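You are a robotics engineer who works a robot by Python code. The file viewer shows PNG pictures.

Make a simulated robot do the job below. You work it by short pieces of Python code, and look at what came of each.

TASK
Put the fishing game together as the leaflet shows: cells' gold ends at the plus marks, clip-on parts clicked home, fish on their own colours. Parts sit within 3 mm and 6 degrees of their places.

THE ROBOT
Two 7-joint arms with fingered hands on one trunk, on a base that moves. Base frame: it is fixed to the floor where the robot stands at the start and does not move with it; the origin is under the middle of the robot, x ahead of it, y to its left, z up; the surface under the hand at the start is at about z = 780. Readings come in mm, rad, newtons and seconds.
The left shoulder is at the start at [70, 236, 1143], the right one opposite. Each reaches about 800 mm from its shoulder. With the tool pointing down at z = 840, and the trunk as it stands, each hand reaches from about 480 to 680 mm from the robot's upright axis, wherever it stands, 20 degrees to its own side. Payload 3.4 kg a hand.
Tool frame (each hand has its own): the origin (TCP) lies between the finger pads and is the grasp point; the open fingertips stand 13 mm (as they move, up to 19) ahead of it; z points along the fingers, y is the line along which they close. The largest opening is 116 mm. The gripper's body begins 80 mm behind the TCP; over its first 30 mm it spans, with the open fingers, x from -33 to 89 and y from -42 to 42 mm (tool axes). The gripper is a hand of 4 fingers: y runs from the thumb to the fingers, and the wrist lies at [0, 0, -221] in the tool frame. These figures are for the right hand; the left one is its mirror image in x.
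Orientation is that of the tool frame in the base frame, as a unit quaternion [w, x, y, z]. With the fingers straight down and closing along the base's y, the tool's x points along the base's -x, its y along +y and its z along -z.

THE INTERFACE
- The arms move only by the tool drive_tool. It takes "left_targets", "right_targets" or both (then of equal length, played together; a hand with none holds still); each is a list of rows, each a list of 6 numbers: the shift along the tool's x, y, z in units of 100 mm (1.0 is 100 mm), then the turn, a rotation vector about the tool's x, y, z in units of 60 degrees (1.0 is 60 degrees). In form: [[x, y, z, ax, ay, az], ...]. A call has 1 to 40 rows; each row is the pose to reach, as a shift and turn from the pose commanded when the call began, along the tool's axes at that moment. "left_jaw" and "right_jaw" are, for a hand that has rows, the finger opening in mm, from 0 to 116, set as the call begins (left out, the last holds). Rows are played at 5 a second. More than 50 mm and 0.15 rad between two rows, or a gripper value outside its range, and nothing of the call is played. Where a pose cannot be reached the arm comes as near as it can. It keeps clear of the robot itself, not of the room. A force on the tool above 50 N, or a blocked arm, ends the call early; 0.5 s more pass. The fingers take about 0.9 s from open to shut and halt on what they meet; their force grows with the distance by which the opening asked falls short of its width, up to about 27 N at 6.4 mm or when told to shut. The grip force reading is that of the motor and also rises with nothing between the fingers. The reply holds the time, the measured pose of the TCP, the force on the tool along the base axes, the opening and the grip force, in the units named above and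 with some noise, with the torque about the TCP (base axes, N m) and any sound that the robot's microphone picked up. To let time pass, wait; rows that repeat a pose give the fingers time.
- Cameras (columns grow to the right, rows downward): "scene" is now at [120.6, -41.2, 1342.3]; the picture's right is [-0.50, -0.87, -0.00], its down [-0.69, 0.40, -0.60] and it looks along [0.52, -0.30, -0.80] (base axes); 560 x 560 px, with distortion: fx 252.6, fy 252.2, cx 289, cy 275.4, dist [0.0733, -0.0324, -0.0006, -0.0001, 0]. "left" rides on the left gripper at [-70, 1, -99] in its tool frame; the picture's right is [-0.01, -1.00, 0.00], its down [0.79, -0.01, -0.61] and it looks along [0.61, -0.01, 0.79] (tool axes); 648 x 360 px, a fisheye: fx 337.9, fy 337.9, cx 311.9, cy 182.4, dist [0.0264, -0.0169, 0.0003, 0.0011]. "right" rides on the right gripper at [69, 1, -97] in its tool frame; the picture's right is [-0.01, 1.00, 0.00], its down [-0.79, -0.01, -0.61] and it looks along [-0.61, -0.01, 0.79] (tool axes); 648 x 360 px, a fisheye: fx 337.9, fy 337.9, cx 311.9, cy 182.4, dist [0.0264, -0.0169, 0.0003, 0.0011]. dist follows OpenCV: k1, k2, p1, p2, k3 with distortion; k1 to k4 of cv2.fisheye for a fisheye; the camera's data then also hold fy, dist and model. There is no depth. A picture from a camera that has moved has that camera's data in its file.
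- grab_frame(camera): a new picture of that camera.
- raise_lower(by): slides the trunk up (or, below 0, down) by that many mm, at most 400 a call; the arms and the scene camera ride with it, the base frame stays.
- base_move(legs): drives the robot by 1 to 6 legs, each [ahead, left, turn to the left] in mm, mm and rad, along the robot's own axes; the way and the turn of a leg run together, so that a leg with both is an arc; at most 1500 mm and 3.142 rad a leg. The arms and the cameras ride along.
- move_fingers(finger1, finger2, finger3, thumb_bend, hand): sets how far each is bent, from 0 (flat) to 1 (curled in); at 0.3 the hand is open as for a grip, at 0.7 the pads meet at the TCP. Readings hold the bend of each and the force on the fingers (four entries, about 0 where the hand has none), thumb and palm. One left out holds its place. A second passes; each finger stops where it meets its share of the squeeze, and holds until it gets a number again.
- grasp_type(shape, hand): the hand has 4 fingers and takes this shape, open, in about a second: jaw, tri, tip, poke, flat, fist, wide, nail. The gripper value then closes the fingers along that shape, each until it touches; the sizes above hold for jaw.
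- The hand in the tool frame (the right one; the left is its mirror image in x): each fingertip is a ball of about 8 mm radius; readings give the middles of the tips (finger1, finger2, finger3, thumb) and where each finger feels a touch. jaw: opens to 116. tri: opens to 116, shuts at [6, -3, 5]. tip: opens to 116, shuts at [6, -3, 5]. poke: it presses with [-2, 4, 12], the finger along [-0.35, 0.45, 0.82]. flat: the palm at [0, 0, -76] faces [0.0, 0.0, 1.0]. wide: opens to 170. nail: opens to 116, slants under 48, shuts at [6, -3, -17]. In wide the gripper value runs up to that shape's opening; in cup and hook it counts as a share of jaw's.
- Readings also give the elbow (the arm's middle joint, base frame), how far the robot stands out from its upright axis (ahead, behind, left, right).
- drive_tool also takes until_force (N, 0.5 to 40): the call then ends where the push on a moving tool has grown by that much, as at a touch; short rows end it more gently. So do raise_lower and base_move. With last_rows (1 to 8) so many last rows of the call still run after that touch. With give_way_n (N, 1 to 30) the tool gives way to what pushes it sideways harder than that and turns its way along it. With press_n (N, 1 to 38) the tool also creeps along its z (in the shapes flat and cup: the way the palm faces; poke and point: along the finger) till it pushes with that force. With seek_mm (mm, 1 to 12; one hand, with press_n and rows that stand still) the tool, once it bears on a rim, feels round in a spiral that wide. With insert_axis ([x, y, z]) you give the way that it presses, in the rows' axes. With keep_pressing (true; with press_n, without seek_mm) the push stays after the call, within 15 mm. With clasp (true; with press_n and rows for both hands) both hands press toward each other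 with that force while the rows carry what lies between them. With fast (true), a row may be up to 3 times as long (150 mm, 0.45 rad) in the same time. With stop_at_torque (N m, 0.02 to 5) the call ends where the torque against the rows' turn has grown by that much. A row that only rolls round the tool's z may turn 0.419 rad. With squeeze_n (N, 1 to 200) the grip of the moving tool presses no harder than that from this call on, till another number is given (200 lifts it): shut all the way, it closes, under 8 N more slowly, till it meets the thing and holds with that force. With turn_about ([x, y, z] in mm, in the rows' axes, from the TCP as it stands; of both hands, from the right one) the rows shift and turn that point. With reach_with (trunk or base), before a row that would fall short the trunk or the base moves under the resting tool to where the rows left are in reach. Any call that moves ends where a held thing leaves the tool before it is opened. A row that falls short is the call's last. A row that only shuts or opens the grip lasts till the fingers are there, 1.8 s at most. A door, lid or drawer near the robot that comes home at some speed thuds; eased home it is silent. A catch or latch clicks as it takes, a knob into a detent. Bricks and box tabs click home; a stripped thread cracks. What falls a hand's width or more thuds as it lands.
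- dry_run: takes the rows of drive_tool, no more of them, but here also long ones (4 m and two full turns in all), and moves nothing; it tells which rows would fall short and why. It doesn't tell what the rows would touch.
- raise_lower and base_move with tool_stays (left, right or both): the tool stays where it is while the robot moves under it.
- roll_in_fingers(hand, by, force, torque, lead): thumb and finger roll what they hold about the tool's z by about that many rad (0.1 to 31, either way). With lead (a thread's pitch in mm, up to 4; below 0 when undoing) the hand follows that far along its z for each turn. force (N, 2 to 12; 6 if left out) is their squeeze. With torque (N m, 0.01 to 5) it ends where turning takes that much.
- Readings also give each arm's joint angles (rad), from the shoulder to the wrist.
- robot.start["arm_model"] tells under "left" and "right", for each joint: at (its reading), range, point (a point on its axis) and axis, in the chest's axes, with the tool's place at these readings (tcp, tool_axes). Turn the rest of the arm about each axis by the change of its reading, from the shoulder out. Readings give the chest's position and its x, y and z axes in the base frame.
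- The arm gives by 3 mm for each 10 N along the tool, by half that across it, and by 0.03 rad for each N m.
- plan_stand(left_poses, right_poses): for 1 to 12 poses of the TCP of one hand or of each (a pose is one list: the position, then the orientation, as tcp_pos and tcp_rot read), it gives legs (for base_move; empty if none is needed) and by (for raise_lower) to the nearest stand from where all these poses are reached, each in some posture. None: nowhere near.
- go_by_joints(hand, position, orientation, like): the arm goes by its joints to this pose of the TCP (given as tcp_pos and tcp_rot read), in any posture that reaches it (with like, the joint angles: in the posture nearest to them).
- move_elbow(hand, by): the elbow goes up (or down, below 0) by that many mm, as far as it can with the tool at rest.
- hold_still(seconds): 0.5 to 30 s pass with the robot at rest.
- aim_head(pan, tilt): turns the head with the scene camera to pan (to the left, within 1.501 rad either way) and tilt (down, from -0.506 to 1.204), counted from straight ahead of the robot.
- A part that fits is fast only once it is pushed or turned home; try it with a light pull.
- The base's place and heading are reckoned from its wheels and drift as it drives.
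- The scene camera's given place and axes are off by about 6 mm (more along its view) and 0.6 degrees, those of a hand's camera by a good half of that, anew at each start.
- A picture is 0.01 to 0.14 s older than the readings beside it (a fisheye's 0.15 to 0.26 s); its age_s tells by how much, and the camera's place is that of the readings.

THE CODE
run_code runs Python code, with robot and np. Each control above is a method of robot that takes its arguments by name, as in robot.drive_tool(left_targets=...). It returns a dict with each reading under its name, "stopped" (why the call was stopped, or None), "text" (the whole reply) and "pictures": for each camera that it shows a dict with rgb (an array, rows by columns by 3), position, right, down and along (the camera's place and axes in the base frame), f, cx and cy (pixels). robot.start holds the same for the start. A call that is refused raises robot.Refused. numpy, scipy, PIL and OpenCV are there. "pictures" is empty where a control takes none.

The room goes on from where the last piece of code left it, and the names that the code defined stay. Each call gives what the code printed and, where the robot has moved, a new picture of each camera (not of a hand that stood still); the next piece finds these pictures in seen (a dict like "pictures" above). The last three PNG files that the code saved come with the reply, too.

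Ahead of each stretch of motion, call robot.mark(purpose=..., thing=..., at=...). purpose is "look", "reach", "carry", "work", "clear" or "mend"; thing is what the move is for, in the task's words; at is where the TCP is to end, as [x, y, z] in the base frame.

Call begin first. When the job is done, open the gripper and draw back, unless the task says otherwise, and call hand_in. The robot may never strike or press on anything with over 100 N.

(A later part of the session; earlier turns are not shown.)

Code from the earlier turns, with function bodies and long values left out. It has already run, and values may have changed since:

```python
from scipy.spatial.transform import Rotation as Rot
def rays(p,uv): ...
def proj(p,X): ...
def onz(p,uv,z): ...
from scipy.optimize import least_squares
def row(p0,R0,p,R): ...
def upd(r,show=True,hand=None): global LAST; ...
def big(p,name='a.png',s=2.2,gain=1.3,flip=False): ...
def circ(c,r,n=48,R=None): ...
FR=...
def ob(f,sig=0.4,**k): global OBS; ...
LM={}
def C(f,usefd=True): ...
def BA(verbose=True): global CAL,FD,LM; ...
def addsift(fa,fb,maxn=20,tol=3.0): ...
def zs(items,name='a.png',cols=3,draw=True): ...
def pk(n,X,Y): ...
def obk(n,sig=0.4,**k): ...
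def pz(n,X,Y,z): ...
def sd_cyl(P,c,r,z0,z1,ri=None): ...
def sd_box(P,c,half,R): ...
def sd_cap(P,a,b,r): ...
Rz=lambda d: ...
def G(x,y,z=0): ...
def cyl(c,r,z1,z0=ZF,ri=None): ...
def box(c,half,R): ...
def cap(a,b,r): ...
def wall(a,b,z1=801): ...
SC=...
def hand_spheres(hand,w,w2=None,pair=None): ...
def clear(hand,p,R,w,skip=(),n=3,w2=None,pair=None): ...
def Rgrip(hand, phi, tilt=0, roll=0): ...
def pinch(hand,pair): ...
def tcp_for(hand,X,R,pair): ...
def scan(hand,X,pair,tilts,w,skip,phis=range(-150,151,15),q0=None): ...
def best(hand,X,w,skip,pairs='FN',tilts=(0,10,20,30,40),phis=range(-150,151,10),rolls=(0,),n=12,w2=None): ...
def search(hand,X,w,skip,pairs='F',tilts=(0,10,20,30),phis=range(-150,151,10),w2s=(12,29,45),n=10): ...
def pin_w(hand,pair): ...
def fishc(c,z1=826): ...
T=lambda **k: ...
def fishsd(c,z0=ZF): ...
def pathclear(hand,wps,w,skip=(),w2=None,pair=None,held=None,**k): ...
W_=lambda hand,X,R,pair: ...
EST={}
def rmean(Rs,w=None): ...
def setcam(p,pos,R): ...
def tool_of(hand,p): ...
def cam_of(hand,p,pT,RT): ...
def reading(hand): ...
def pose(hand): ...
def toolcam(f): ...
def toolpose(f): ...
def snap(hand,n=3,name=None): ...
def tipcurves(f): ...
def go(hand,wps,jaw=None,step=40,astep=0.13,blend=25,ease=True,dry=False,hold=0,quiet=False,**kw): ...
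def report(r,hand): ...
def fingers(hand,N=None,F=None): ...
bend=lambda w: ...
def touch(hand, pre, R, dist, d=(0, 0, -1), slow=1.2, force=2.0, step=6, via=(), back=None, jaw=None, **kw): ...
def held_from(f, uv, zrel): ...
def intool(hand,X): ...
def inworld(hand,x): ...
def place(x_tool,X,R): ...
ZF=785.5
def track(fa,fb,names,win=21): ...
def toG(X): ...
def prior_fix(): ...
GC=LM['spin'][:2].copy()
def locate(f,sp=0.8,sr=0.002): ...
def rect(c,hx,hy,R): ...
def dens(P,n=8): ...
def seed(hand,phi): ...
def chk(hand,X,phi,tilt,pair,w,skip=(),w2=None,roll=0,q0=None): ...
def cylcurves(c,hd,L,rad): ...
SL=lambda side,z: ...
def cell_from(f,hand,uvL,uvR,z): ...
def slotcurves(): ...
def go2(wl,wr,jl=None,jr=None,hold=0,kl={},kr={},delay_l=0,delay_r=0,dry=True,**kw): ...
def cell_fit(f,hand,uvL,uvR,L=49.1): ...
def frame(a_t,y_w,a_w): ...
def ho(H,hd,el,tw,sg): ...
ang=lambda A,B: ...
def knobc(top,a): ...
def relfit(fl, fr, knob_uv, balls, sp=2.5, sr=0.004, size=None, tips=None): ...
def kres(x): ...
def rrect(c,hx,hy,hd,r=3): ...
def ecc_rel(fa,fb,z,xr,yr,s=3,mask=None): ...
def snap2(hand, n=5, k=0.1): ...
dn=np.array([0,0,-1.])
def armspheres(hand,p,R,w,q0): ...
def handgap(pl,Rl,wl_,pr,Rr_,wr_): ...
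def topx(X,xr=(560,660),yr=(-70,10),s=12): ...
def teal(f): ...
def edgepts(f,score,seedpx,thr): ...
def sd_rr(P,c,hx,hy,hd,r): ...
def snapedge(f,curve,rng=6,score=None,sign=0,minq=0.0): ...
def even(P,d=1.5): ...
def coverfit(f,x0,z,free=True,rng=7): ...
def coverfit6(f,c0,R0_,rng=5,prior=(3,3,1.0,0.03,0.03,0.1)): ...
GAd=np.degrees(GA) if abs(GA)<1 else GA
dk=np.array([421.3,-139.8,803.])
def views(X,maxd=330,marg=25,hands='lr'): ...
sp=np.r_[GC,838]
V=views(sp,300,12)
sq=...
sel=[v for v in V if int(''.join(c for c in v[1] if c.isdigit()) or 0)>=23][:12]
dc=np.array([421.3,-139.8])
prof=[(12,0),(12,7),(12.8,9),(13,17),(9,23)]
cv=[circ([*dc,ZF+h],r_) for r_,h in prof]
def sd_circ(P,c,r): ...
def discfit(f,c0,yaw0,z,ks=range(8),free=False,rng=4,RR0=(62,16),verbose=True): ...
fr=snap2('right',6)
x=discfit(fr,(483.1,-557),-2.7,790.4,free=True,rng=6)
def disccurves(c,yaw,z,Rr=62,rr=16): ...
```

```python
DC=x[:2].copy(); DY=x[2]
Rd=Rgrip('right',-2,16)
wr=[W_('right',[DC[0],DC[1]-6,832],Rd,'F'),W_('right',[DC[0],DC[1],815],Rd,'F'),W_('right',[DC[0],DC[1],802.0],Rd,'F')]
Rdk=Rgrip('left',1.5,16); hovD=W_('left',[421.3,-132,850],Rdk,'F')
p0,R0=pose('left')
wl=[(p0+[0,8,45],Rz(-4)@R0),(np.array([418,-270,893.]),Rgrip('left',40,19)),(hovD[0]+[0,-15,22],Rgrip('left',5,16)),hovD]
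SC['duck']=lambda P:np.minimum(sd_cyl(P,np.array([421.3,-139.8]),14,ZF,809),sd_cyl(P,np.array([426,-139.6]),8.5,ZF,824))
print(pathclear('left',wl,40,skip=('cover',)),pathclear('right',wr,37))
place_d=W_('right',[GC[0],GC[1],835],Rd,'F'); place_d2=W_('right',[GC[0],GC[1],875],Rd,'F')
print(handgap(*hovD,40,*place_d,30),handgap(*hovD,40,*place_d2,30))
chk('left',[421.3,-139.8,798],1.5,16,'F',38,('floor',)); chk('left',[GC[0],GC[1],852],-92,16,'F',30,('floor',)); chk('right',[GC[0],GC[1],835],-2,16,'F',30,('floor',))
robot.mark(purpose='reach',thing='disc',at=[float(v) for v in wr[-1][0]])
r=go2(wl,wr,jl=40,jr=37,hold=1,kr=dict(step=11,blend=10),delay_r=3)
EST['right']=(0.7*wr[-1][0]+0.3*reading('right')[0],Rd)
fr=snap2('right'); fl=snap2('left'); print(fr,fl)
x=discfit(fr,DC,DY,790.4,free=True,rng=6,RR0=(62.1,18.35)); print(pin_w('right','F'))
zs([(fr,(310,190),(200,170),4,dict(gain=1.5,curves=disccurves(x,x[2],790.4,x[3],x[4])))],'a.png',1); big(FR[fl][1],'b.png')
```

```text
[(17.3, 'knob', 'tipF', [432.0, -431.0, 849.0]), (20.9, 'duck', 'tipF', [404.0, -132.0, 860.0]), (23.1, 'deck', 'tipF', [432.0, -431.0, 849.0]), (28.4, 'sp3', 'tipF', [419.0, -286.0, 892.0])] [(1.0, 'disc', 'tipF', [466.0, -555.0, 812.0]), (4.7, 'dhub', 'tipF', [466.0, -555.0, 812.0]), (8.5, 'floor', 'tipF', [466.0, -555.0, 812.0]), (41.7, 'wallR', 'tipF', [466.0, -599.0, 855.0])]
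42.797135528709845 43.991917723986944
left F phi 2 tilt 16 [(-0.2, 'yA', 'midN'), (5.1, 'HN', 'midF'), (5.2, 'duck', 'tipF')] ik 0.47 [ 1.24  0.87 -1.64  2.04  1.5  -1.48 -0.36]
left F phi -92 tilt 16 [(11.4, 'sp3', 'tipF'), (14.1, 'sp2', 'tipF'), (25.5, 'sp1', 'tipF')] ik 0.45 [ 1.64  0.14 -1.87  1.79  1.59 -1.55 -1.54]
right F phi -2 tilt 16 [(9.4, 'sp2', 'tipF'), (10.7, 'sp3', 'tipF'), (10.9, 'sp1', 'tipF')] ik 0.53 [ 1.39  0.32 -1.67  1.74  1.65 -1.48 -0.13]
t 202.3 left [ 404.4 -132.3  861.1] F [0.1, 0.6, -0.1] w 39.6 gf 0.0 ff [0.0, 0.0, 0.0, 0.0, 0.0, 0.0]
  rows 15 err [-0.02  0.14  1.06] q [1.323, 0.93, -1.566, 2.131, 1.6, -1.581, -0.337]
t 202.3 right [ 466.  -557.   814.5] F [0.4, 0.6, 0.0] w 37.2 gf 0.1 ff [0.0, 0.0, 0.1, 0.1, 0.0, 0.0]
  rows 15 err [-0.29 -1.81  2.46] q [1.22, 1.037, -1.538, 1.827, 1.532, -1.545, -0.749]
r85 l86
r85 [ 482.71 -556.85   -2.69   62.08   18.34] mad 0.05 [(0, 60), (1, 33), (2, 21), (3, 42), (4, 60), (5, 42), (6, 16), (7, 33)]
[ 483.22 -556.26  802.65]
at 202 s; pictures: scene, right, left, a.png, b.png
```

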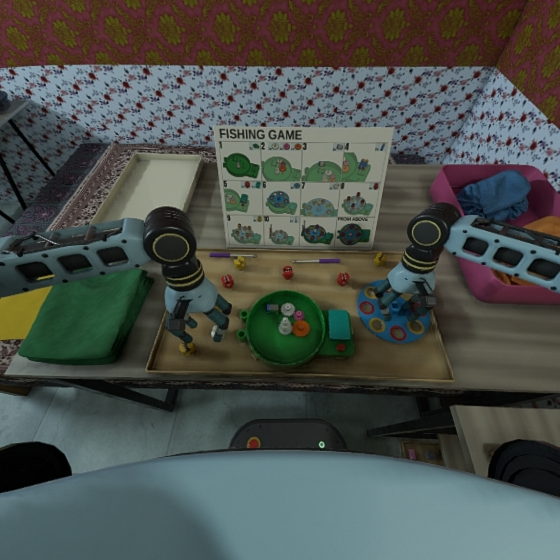

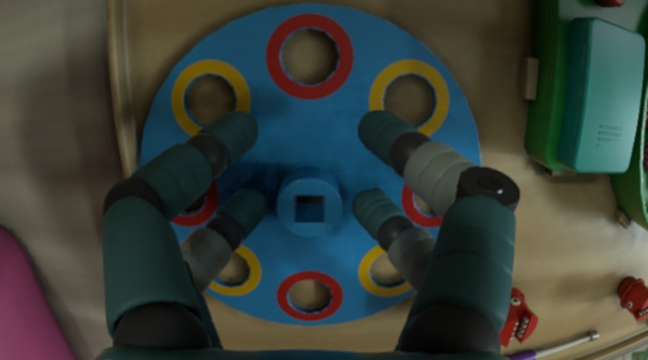

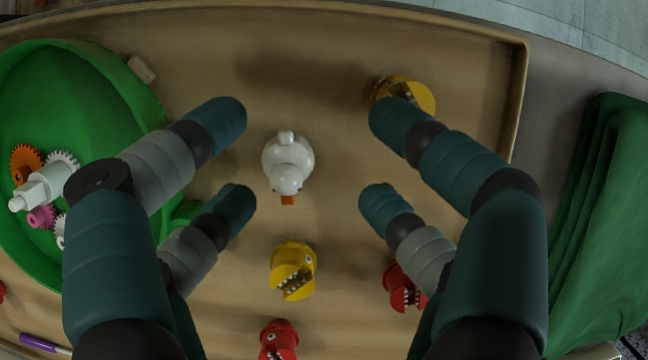

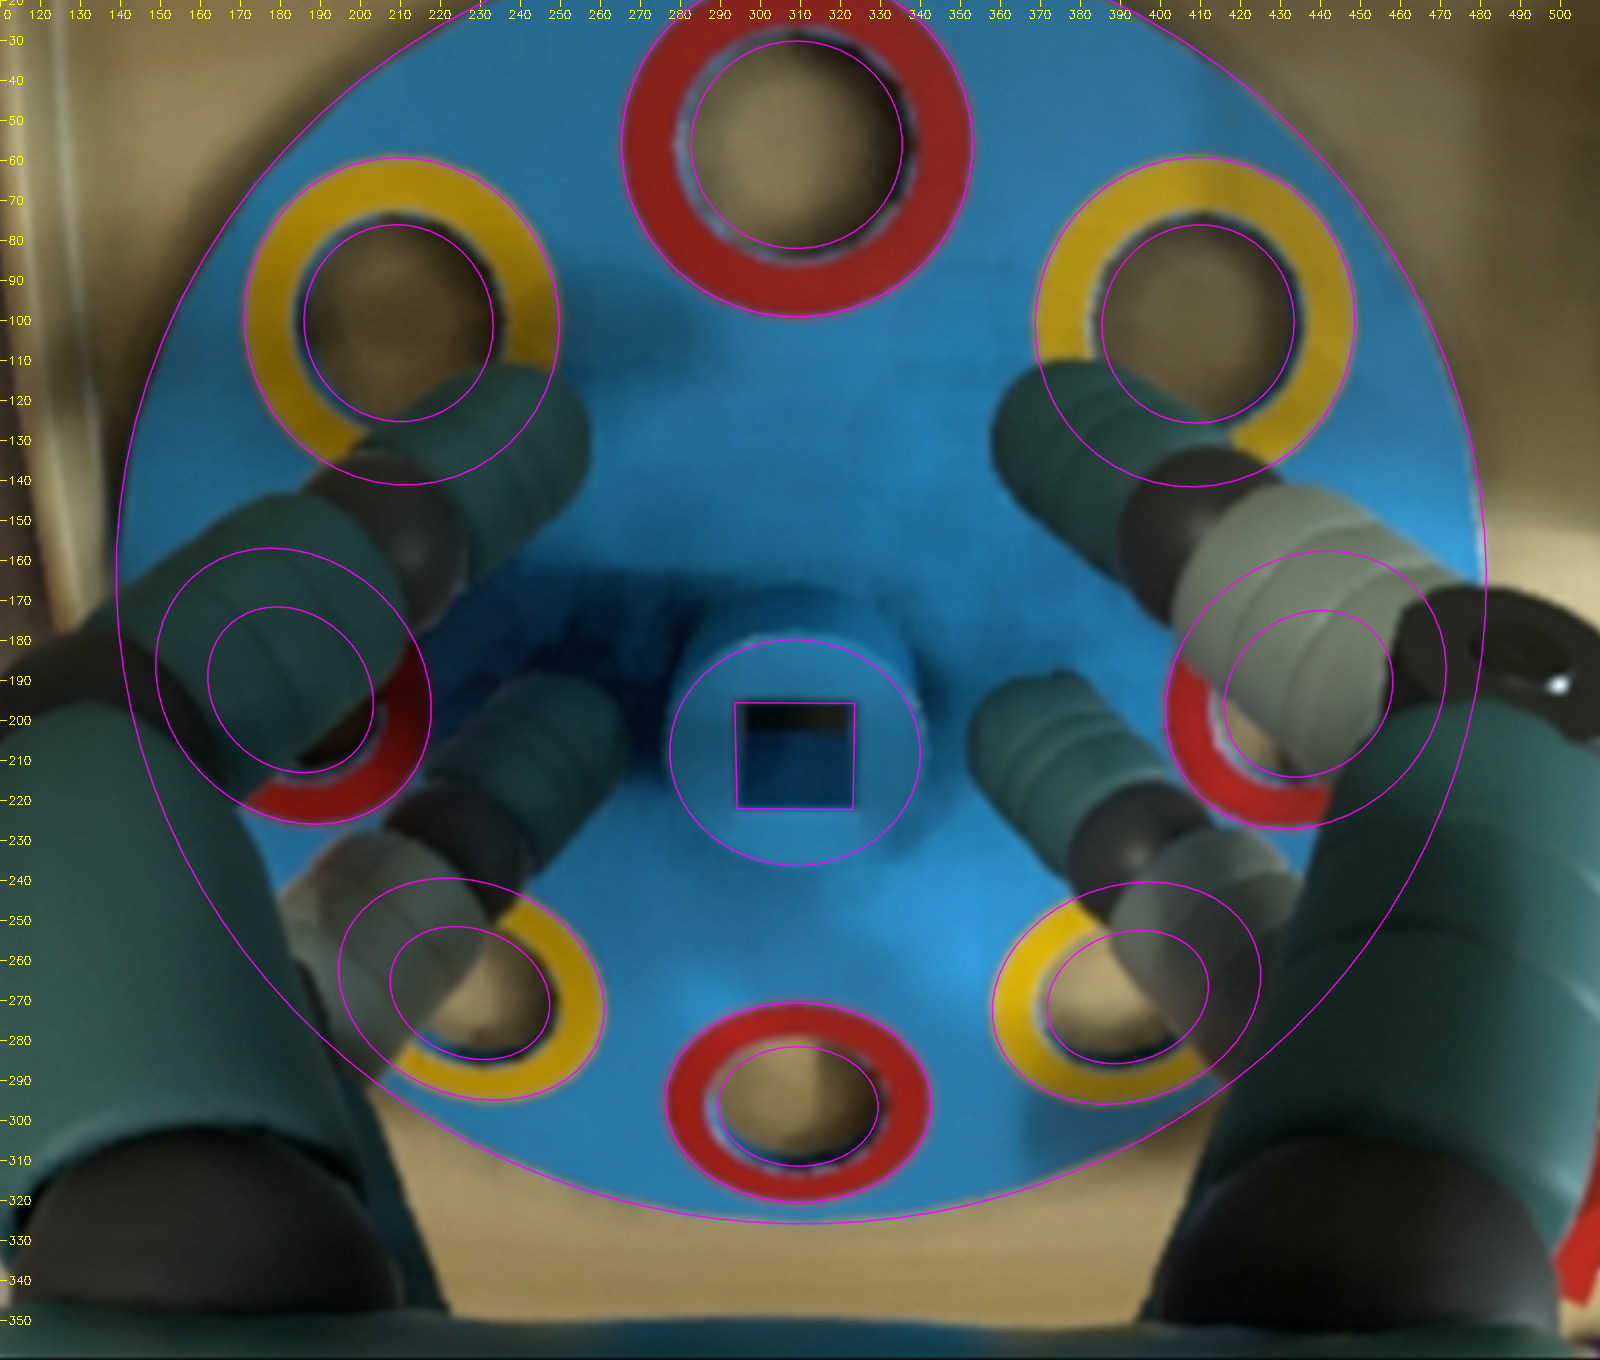

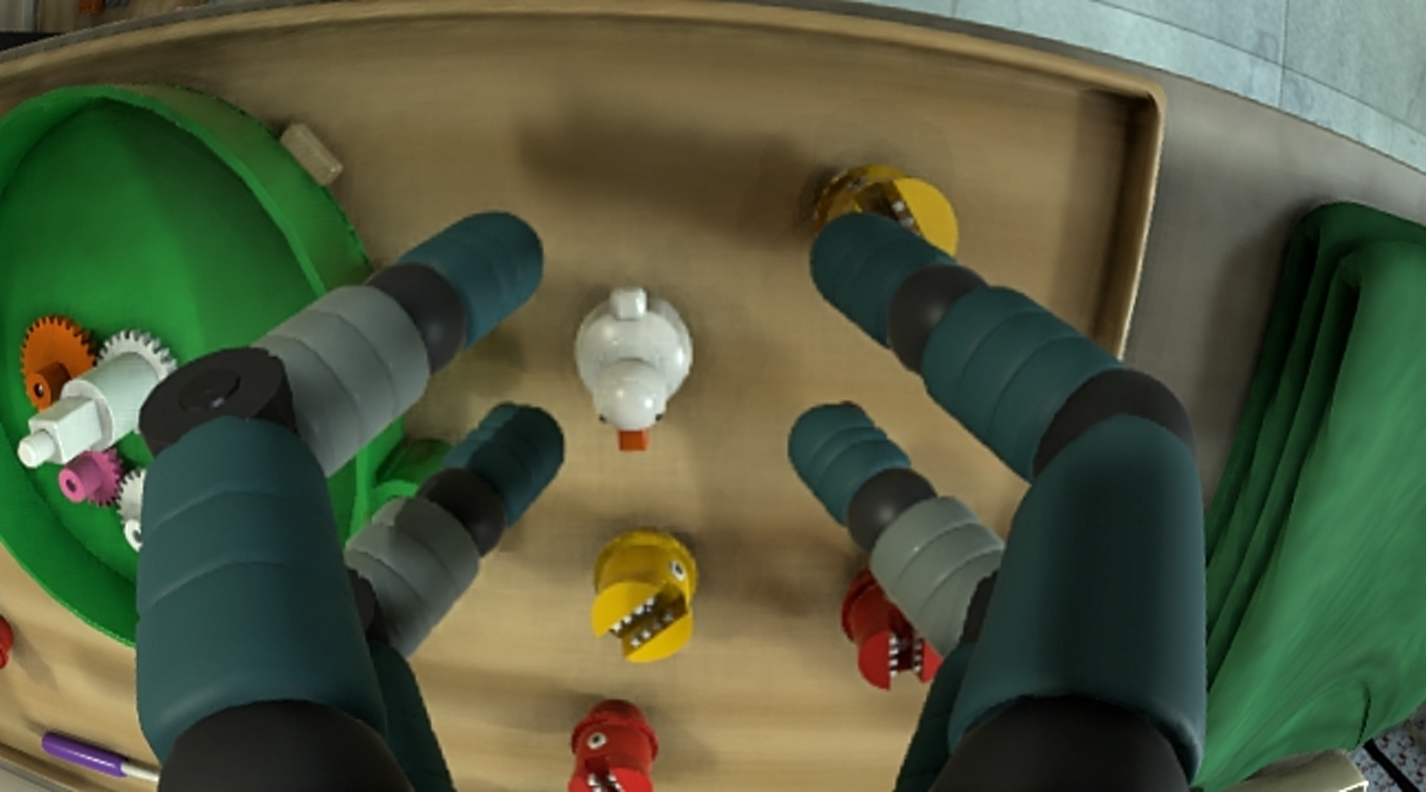

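```python
def discfit6(f,c0,R0_,rng=4,prior=(3,3,3,0.05,0.05,0.05),verbose=True):
    im=FR[f][1]['rgb'].astype(np.float32); sc=im[...,0]-im[...,2]; x=np.zeros(6); cam=C(f)
    cs=[62.1*(Rz(45*k)@[1,0,0]) for k in range(8)]
    for it in range(3):
        Rr=Rot.from_rotvec(x[3:]).as_matrix()@R0_; Ds=[];K=[]
        for k in range(8):
            cu=c0+x[:3]+circ(cs[k],18.35,60)@Rr.T; u=proj(cam,cu)
            if u[:,0].max()<5 or u[:,0].min()>643 or u[:,1].max()<5 or u[:,1].min()>355: continue
            E,q=snapedge(f,cu,rng if it==0 else 2.5,sc,-1,14); m=(E[:,0]>3)&(E[:,0]<645)&(E[:,1]>3)&(E[:,1]<357)
            if m.any(): Ds.append(rays(cam,E[m])); K.append(k)
        def res(y):
            Rr=Rot.from_rotvec(y[3:]).as_matrix()@R0_; o=Rr.T@(cam['position']-c0-y[:3]); out=[]
            for D,k in zip(Ds,K): d=D@Rr; P=o+d*(-o[2]/d[:,2])[:,None]; out.append(sd_circ(P,cs[k][:2],18.35)/0.25)
            return np.concatenate(out+[y/np.array(prior)])
        s=least_squares(res,x,loss='cauchy',f_scale=1,x_scale=[1,1,1,.02,.02,.02]); x=s.x
    c=c0+x[:3]; Rr=Rot.from_rotvec(x[3:]).as_matrix()@R0_
    if verbose: print(f,'disc',c,'ypr',Rot.from_matrix(Rr).as_euler('ZYX',degrees=True),'mad %.2f'%(np.median(abs(s.fun))*0.25),sum(len(D) for D in Ds))
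    return c,Rr
dc0,Rdc0=discfit6(fr,np.r_[x[:2],790.4],Rz(x[2]))
r=fingers('right',F=0.695)
p0,R0=pose('right')
robot.mark(purpose='carry',thing='disc',at=[float(v) for v in tcp_for('right',[GC[0],GC[1],836],Rd,'F')])
if min(r['right_finger forces'][1:3])>4:
    rows=[[float(v) for v in row(p0,R0,p0+[0,0,z],R0)] for z in (1.5,5,10,14,14,14)]
    r=robot.drive_tool(right_targets=rows); upd(r,False); report(r,'right'); EST['right']=(p0+[0,0,14],R0); print(r['right_fingertips'])
fr=snap2('right'); dc1,Rdc1=discfit6(fr,dc0+[0,0,14],Rdc0)
```

```text
r85 disc [ 482.72 -556.83  790.27] ypr [-2.71 -0.13 -0.18] mad 0.04 316
t 203.4 right [ 466.7 -555.3  814. ] F [0.8, -0.1, 2.9] w 37.3 gf 5.0 ff [0.0, 5.5, 5.4, 0.0, 0.0, 0.0]
  >> left_mean force: [0.1, -0.14, 0.04]
  >> right_mean force: [-0.12, -0.12, 0.85]
  >> right_touch: [-, [-18.5, 14.9, 7.8], [-18.6, -13.8, 6.8], -]
  tips [[18.8, 25.5, 3.8], [-18.3, 20.1, 7.0], [-19.0, -20.0, 6.9], [19.2, -25.7, 3.9]] [0.58, 0.61, 0.61, 0.57]
t 204.7 right [ 465.8 -557.1  826.5] F [0.4, -0.4, -0.7] w 37.3 gf 4.6 ff [0.0, 4.8, 4.8, 0.1, 0.1, 0.0]
  >> left_mean force: [0.04, -0.04, -0.09]
  >> right_mean force: [-0.19, -0.33, -0.39]
  >> right_touch: [-, [-19.2, 13.0, 7.0], [-19.3, -14.4, 7.5], -]
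[[18.8, 25.5, 3.8], [-18.8, 19.5, 6.4], [-19.1, -19.6, 8.2], [19.2, -25.7, 3.9]]
r87 disc [ 482.53 -557.5   802.8 ] ypr [-2.71 -0.01  0.17] mad 0.04 302
at 205 s; pictures: scene, right
```

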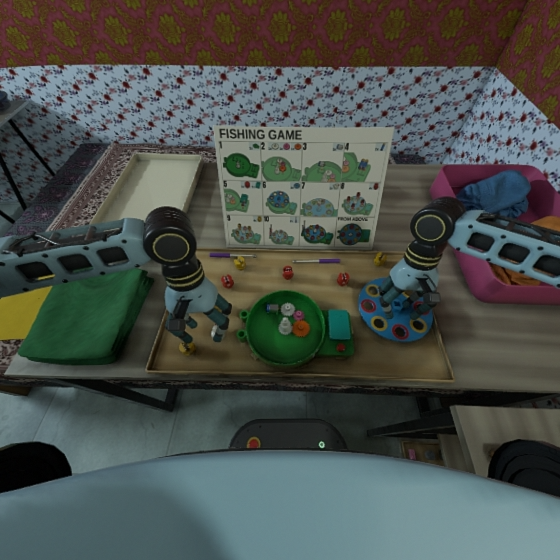

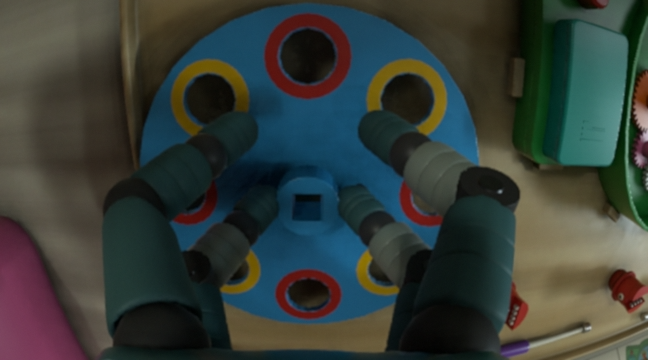

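```python
p0,R0=pose('right'); d_t=R0.T@(dc1-p0); Rd_t=R0.T@Rdc1
SY=-2.0; Rdp=Rz(SY)@Rd_t.T
print(LM['spin'],GC)
SP=np.r_[LM['spin'][:2],0]
hov=place(d_t,SP+[0,0,855.5],Rdp)
wr=[(p0+[-2,4,45],R0),place(d_t,SP+[12,-80,868],Rdp),place(d_t,SP+[0,-4,864],Rdp),hov]
hp=np.array([d_t+Rd_t@[r_*np.cos(t),r_*np.sin(t),-2.5] for r_,n in ((82,80),(70,60),(55,50),(40,40),(25,25),(12,12)) for t in np.linspace(0,2*np.pi,n)])
print(pathclear('right',wr,24,skip=('disc','dhub','floor'),w2=37,pair='F',held=(hp,np.full(len(hp),3.))))
r=go('right',wr,step=32,hold=3,dry=True)
SC.pop('disc'); SC.pop('dhub')
fr=snap2('right',6,k=0.4); fl=snap2('left',6); p0,R0=pose('right'); dc2,Rdc2=discfit6(fr,p0+R0@d_t,R0@Rd_t)
big(FR[fr][1],'a.png',gain=1.6); big(FR[fl][1],'c.png',gain=1.4)
zs([(fr,LM['knobT'],30,10,dict(gain=1.8,curves=knobc(LM['knobT'],dn)[:2])),(fr,LM['HF'],30,10,dict(gain=1.6,curves=[circ(LM['HF'],6.3),circ(LM['HF'],10.3)])),(fr,LM['HN'],30,10,dict(gain=1.6,curves=[circ(LM['HN'],6.3),circ(LM['HN'],10.3)])),(fr,G(2.8,-121.6,819.5),75,4,dict(gain=1.6,curves=[rrect(G(2.8,-121.6,819.5),35,22,GAd,5)])),(fr,dc2+[0,0,16],30,10,dict(gain=2.2,curves=[circ(SP+[0,0,845],4.2),dens(rect(SP+[0,0,836],5.72,5.72,Rz(SY)))])),(fl,SP+[0,0,845],60,5,dict(gain=1.3,curves=[circ(SP+[0,0,845],4.2),circ(dc2,85,100)]))],'b.png',3)
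```

```text
[ 434.1  -294.81  846.03] [ 434.19 -294.93]
[(6.5, 'sp3', 'held', [418.0, -293.0, 879.0]), (6.5, 'wallR', 'held', [466.0, -555.0, 833.0]), (12.0, 'sp2', 'held', [418.0, -293.0, 879.0]), (25.1, 'cover', 'held', [459.0, -526.0, 873.0])]
t 208.3 right [ 417.  -291.9  877.1] F [0.5, -0.2, -0.3] w 37.3 gf 4.8 ff [0.1, 4.7, 4.8, 0.0, 0.1, 0.0]
  >> left_mean force: [0.38, -0.01, 0.0]
  >> right_mean force: [-0.03, -0.23, -0.92]
  >> right_touch: [-, [-19.2, 12.8, 7.4], [-18.8, -15.1, 7.2], -]
  rows 15 err [-0.9   1.08 -2.05] [-0.1  -0.14 -0.44] q [1.333, 0.319, -1.517, 1.777, 1.62, -1.623, -0.087]
r88 disc [ 433.51 -293.44  853.67] ypr [-2.36  0.15 -0.1 ] mad 0.04 306
at 208 s; pictures: scene, right, a.png, c.png, b.png
```

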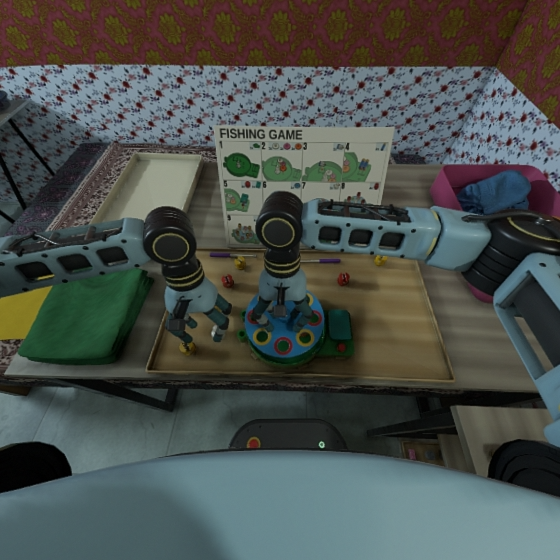

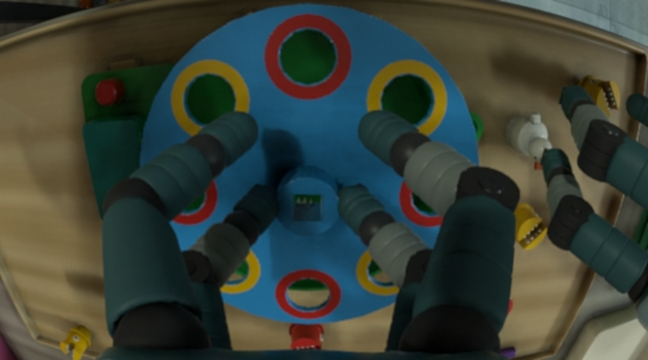

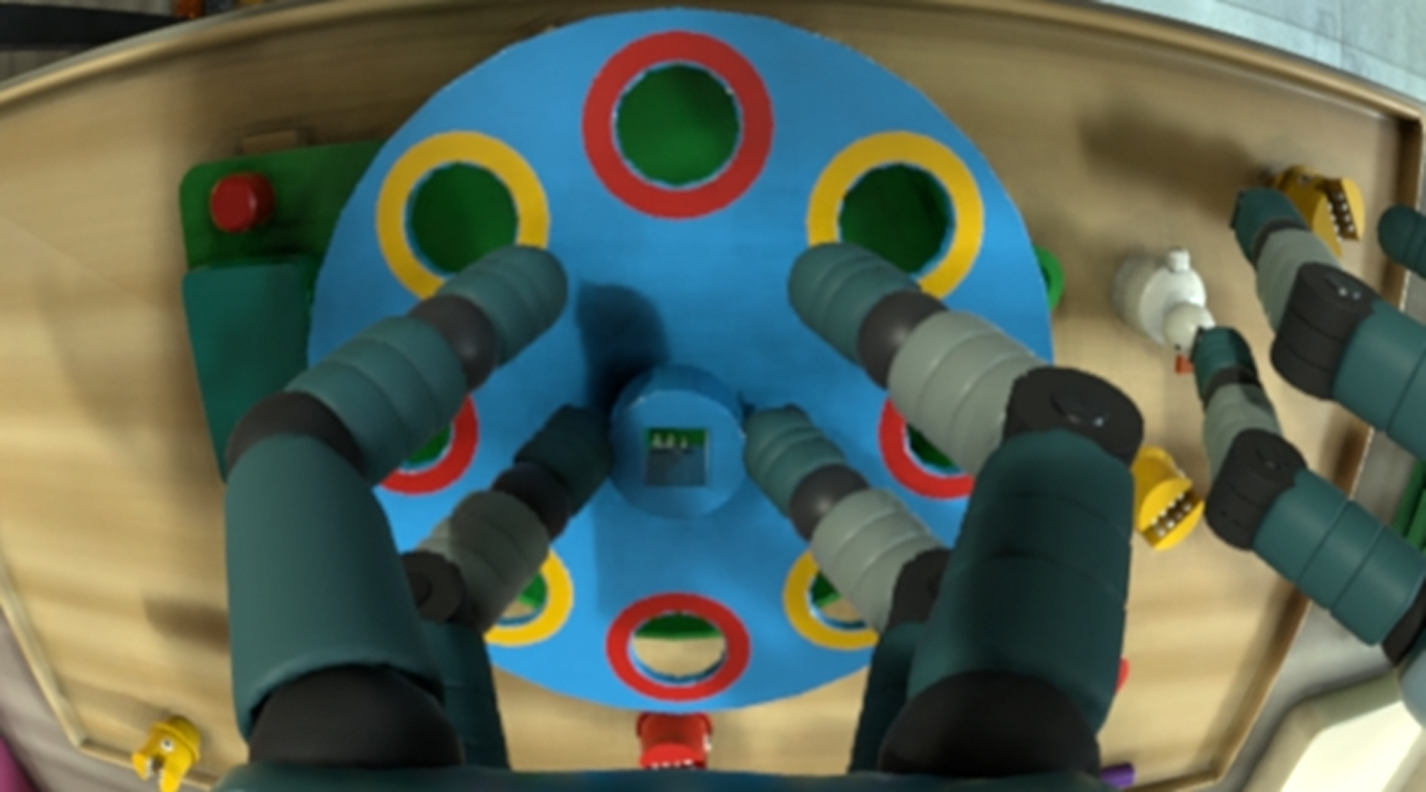

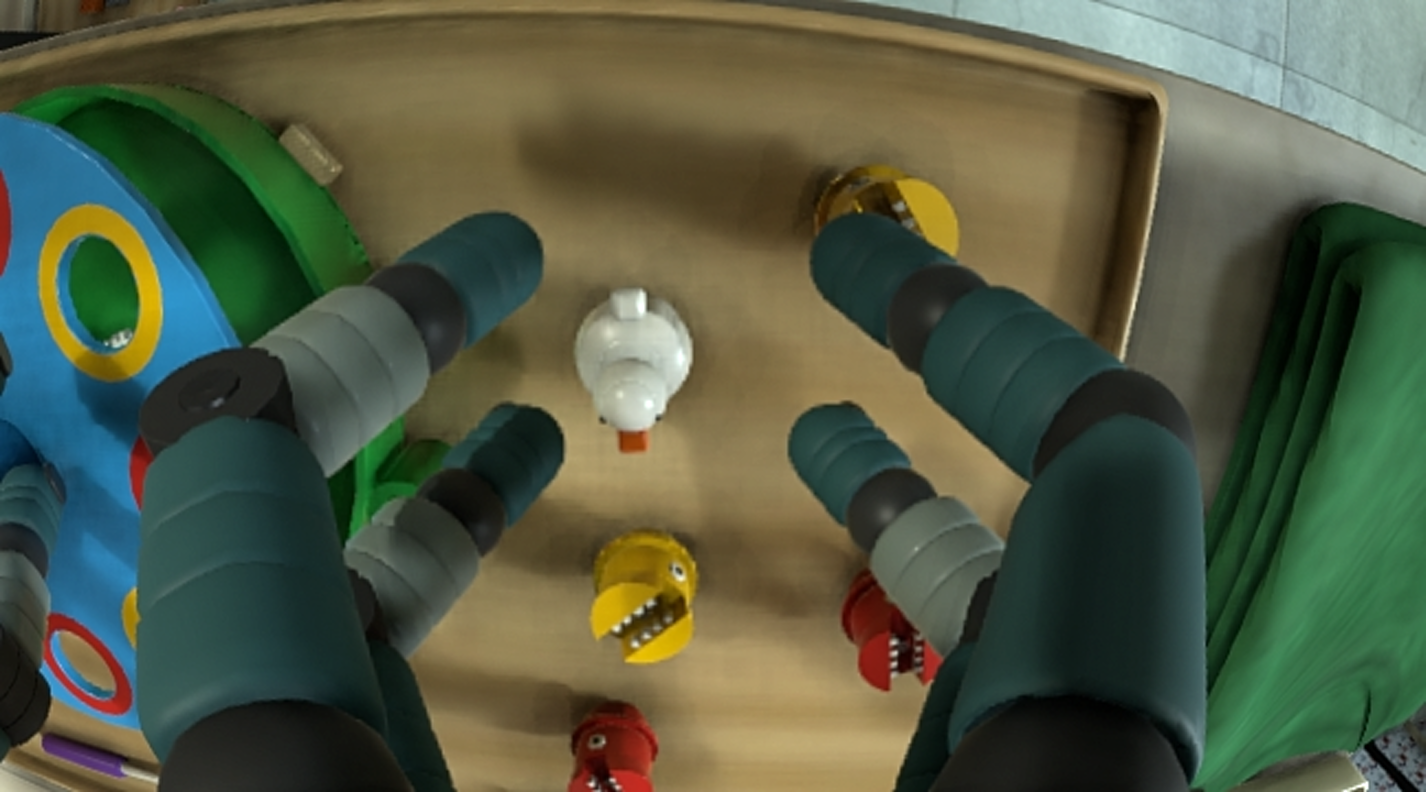

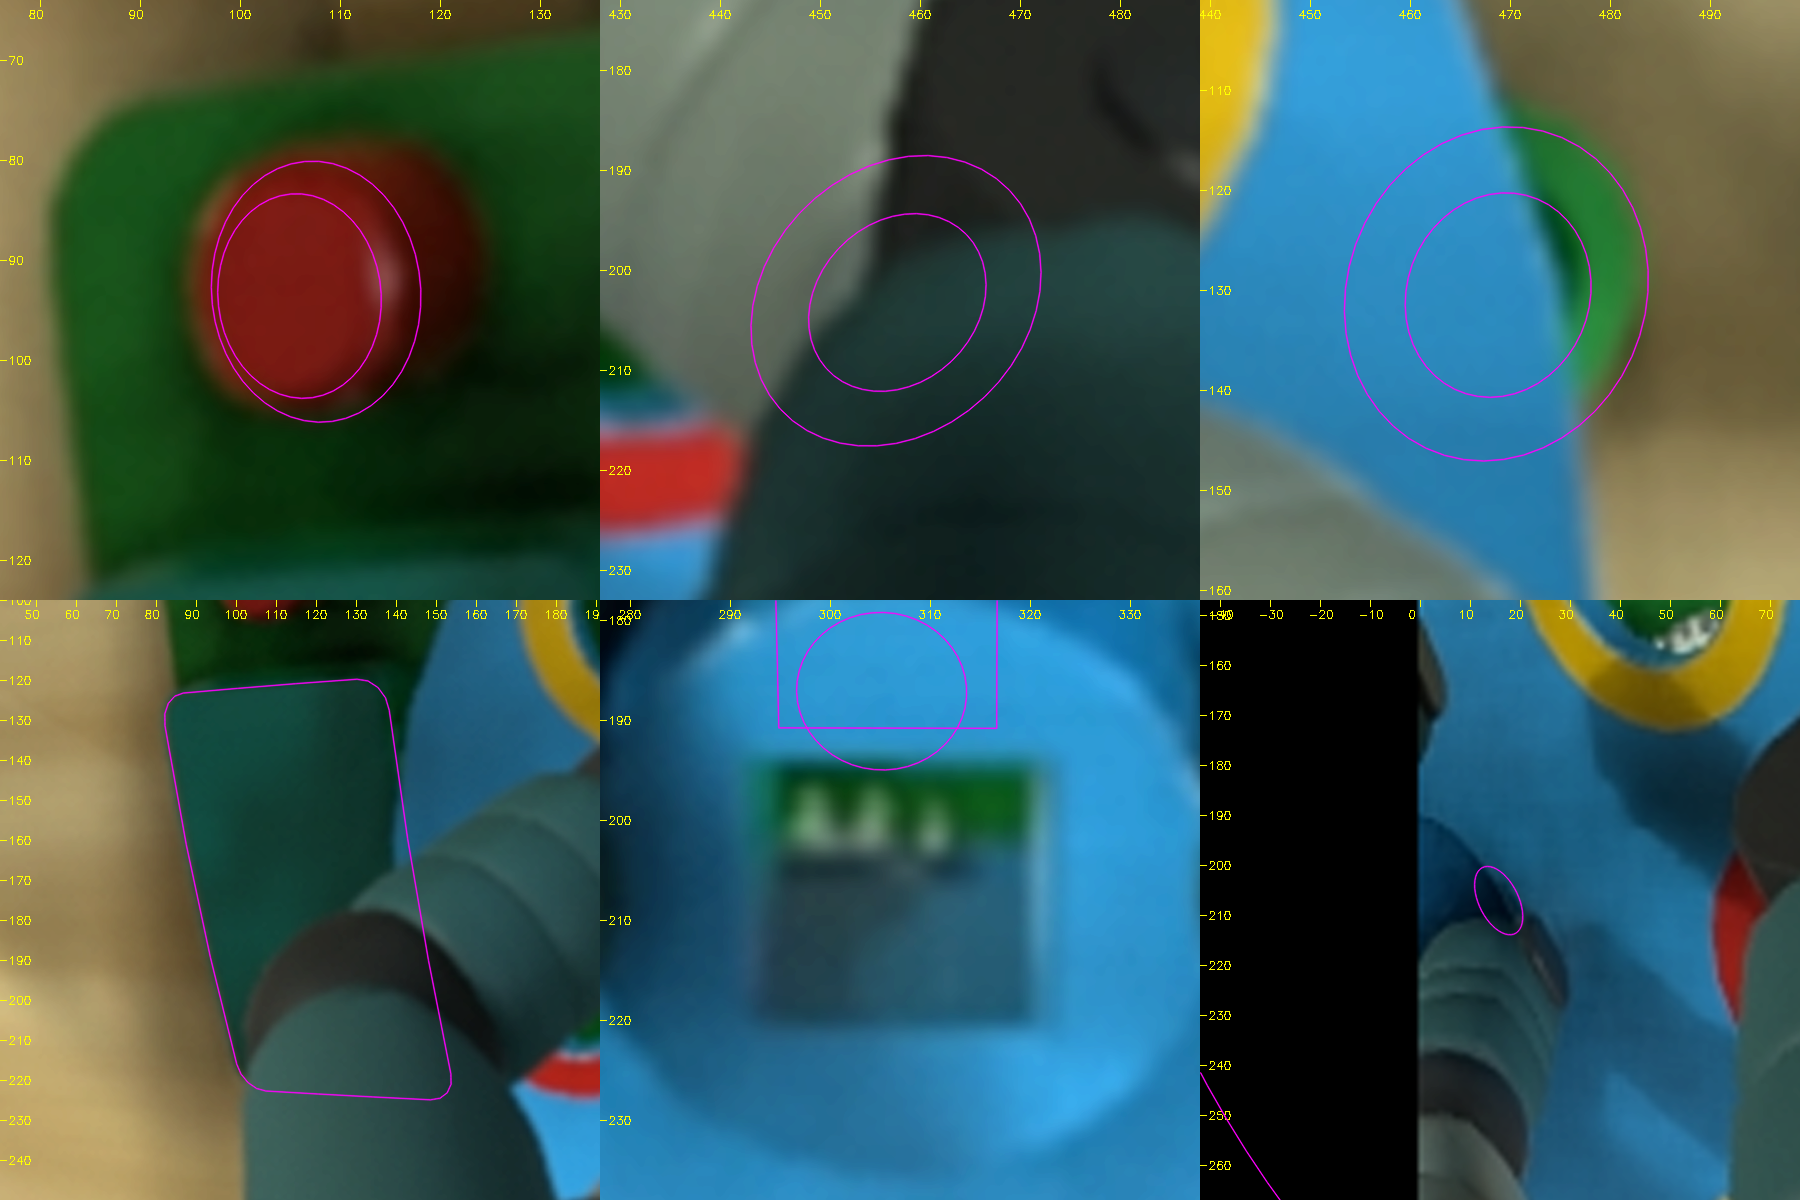

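```python
ob(fr,0.6,knobT=(104.6,91.9),HN=tuple(proj(C(fr),LM['HN'])[0]+[-1.0,-2.5])); locate(fr,sp=1.3,sr=0.003)
p0,R0=pose('right'); dc2,Rdc2=discfit6(fr,p0+R0@d_t,R0@Rd_t); d_t=R0.T@(dc2-p0); Rd_t=R0.T@Rdc2
dcl,_=discfit6(fl,dc2,Rdc2,rng=6,prior=(3,3,1,0.003,0.003,0.003))
zs([('l86',SP+[0,0,840],25,14,dict(gain=1.1,curves=[circ(SP+[0,0,845],3.6),dens(rect(SP+[0,0,836],5.72,5.72,Rz(SY)))])),(fl,(40,160),(50,100),3.5,dict(gain=1.2,curves=disccurves(dcl,SY,dcl[2],62.1,18.35)))],'a.png',2)
Rdp=Rz(SY)@Rd_t.T
pre=place(d_t,SP+[0,0,851.5],Rdp)[0]; print(pre-p0)
r=touch('right',pre,Rdp,14,slow=2.0,force=1.8,step=3)
print('disc top',inworld('right',d_t))
fr=snap2('right',6); p0,R0=pose('right'); dc3,Rdc3=discfit6(fr,p0+R0@d_t,R0@Rd_t)
zs([(fr,dc3+[0,0,16],30,14,dict(gain=2.2,curves=[circ(SP+[0,0,845],3.6),dens(rect(dc3+[0,0,16.3],6,6,Rdc3))])),(fr,dc3+[0,0,16],30,14,dict(gain=2.2))],'b.png',2)
```

```text
locate r88 [1.08 0.54 0.13] [ 0.05 -0.06 -0.05] res {'knobT': [0.0, -0.1], 'HN': [0.0, 0.2]}
r88 disc [ 434.75 -292.82  853.87] ypr [-2.41  0.09 -0.05] mad 0.04 306
l89 disc [ 433.35 -294.8   854.18] ypr [-2.36  0.17 -0.07] mad 0.06 137
[-0.7  -2.13 -2.39]
t 210.5 right [ 418.7 -293.6  861.4] F [-0.2, 0.9, -0.6] w 37.3 gf 5.0 ff [0.0, 5.4, 4.5, 0.1, 0.0, 0.0]
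  >> right_touch: [-, [-19.5, 13.0, 7.8], [-19.4, -14.3, 8.0], -]
  went 13.8 of 14.0 off line [ 1.2  -0.59  0.  ] stopped None
disc top [ 434.1  -294.81  837.5 ]
r90 disc [ 433.9  -294.52  837.57] ypr [-2.19  0.97  0.31] mad 0.05 306
at 210 s; pictures: scene, right, a.png, b.png
```

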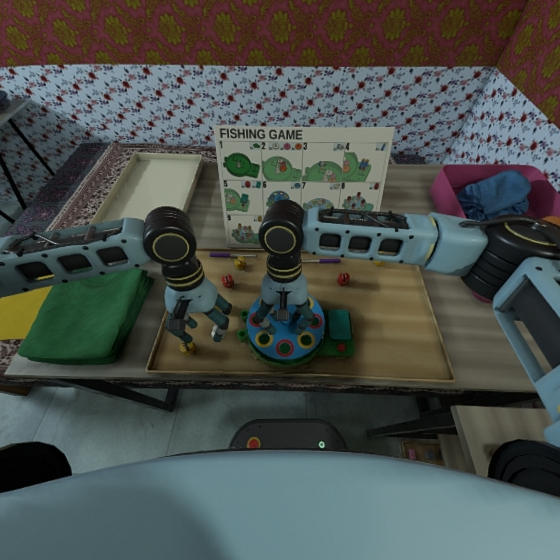

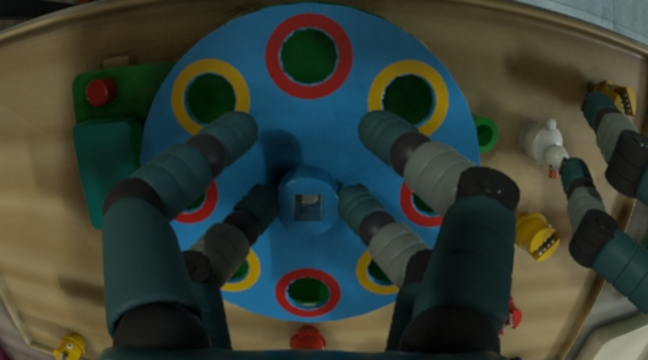

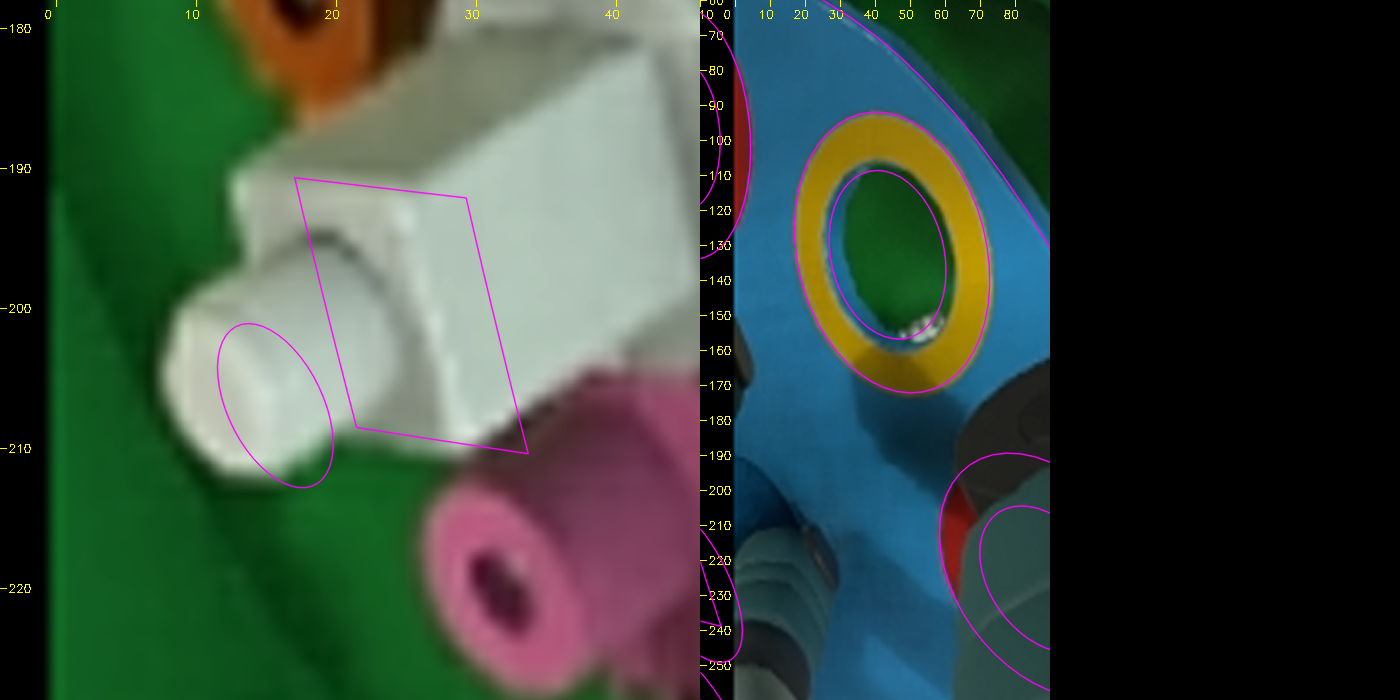

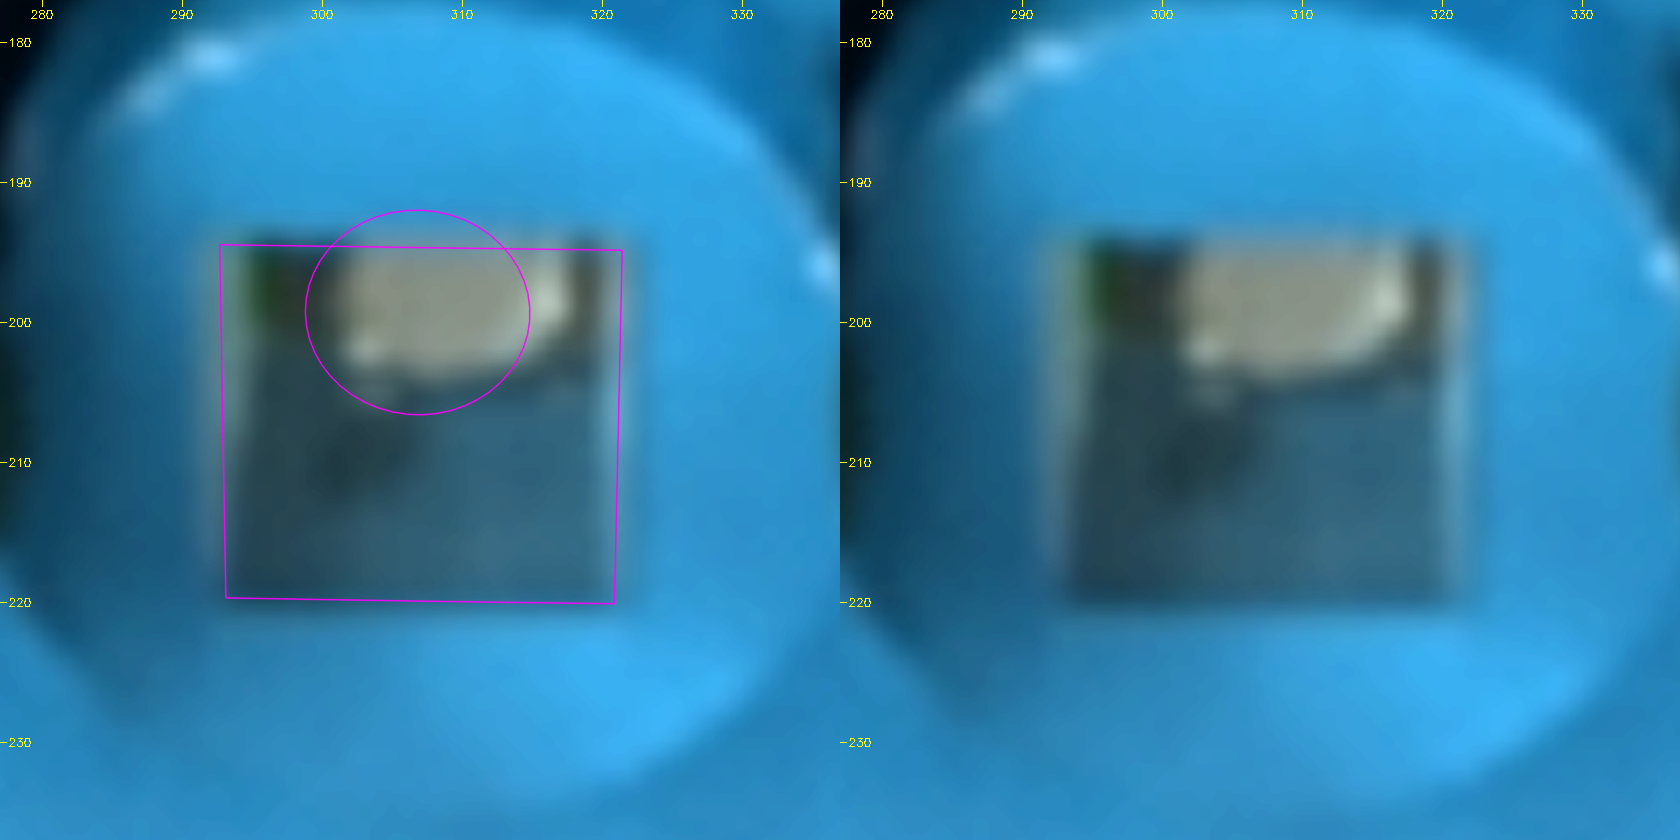

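```python
p0,R0=pose('right'); pre=p0+[-0.3,0.6,-1.5]
r=touch('right',pre,Rdp,16,slow=1.7,force=3.5,step=3)
print('disc top',inworld('right',d_t))
fr=snap2('right',6); p0,R0=pose('right'); dc3,Rdc3=discfit6(fr,p0+R0@d_t,R0@Rd_t); fl=snap2('left'); dcl,_=discfit6(fl,dc3,Rdc3,rng=6,prior=(3,3,3,0.02,0.02,0.02))
zs([(fr,dc3+[0,0,16],35,12,dict(gain=2.2)),(fl,(100,150),(100,120),3.5,dict(gain=1.4))],'b.png',2)
```

```text
t 213.3 right [ 418.3 -294.9  847.3] F [0.5, 1.7, 0.7] w 37.3 gf 4.8 ff [0.0, 5.3, 4.9, 0.0, 0.0, 0.0]
  >> right_touch: [-, [-19.1, 12.9, 7.1], [-19.3, -15.4, 6.9], -]
  >> stopped in row 11 (right hand): the force on the tool changed by as much as was asked; the commanded pose now lies on the row's line, as far along as the tool got
  went 12.5 of 16.0 off line [ 1.03 -2.61  0.  ] stopped stopped in row 11 (right hand): the force on the tool changed by as much as was asked; the commanded pose now lies on the row's line, as far along as the tool got
disc top [ 434.88 -296.71  823.57]
r91 disc [ 434.95 -296.37  823.8 ] ypr [-2.39 -0.19 -0.03] mad 0.04 305
l92 disc [ 434.1  -297.64  824.85] ypr [-2.26 -0.17 -0.02] mad 0.01 128
at 213 s; pictures: scene, right, b.png
```

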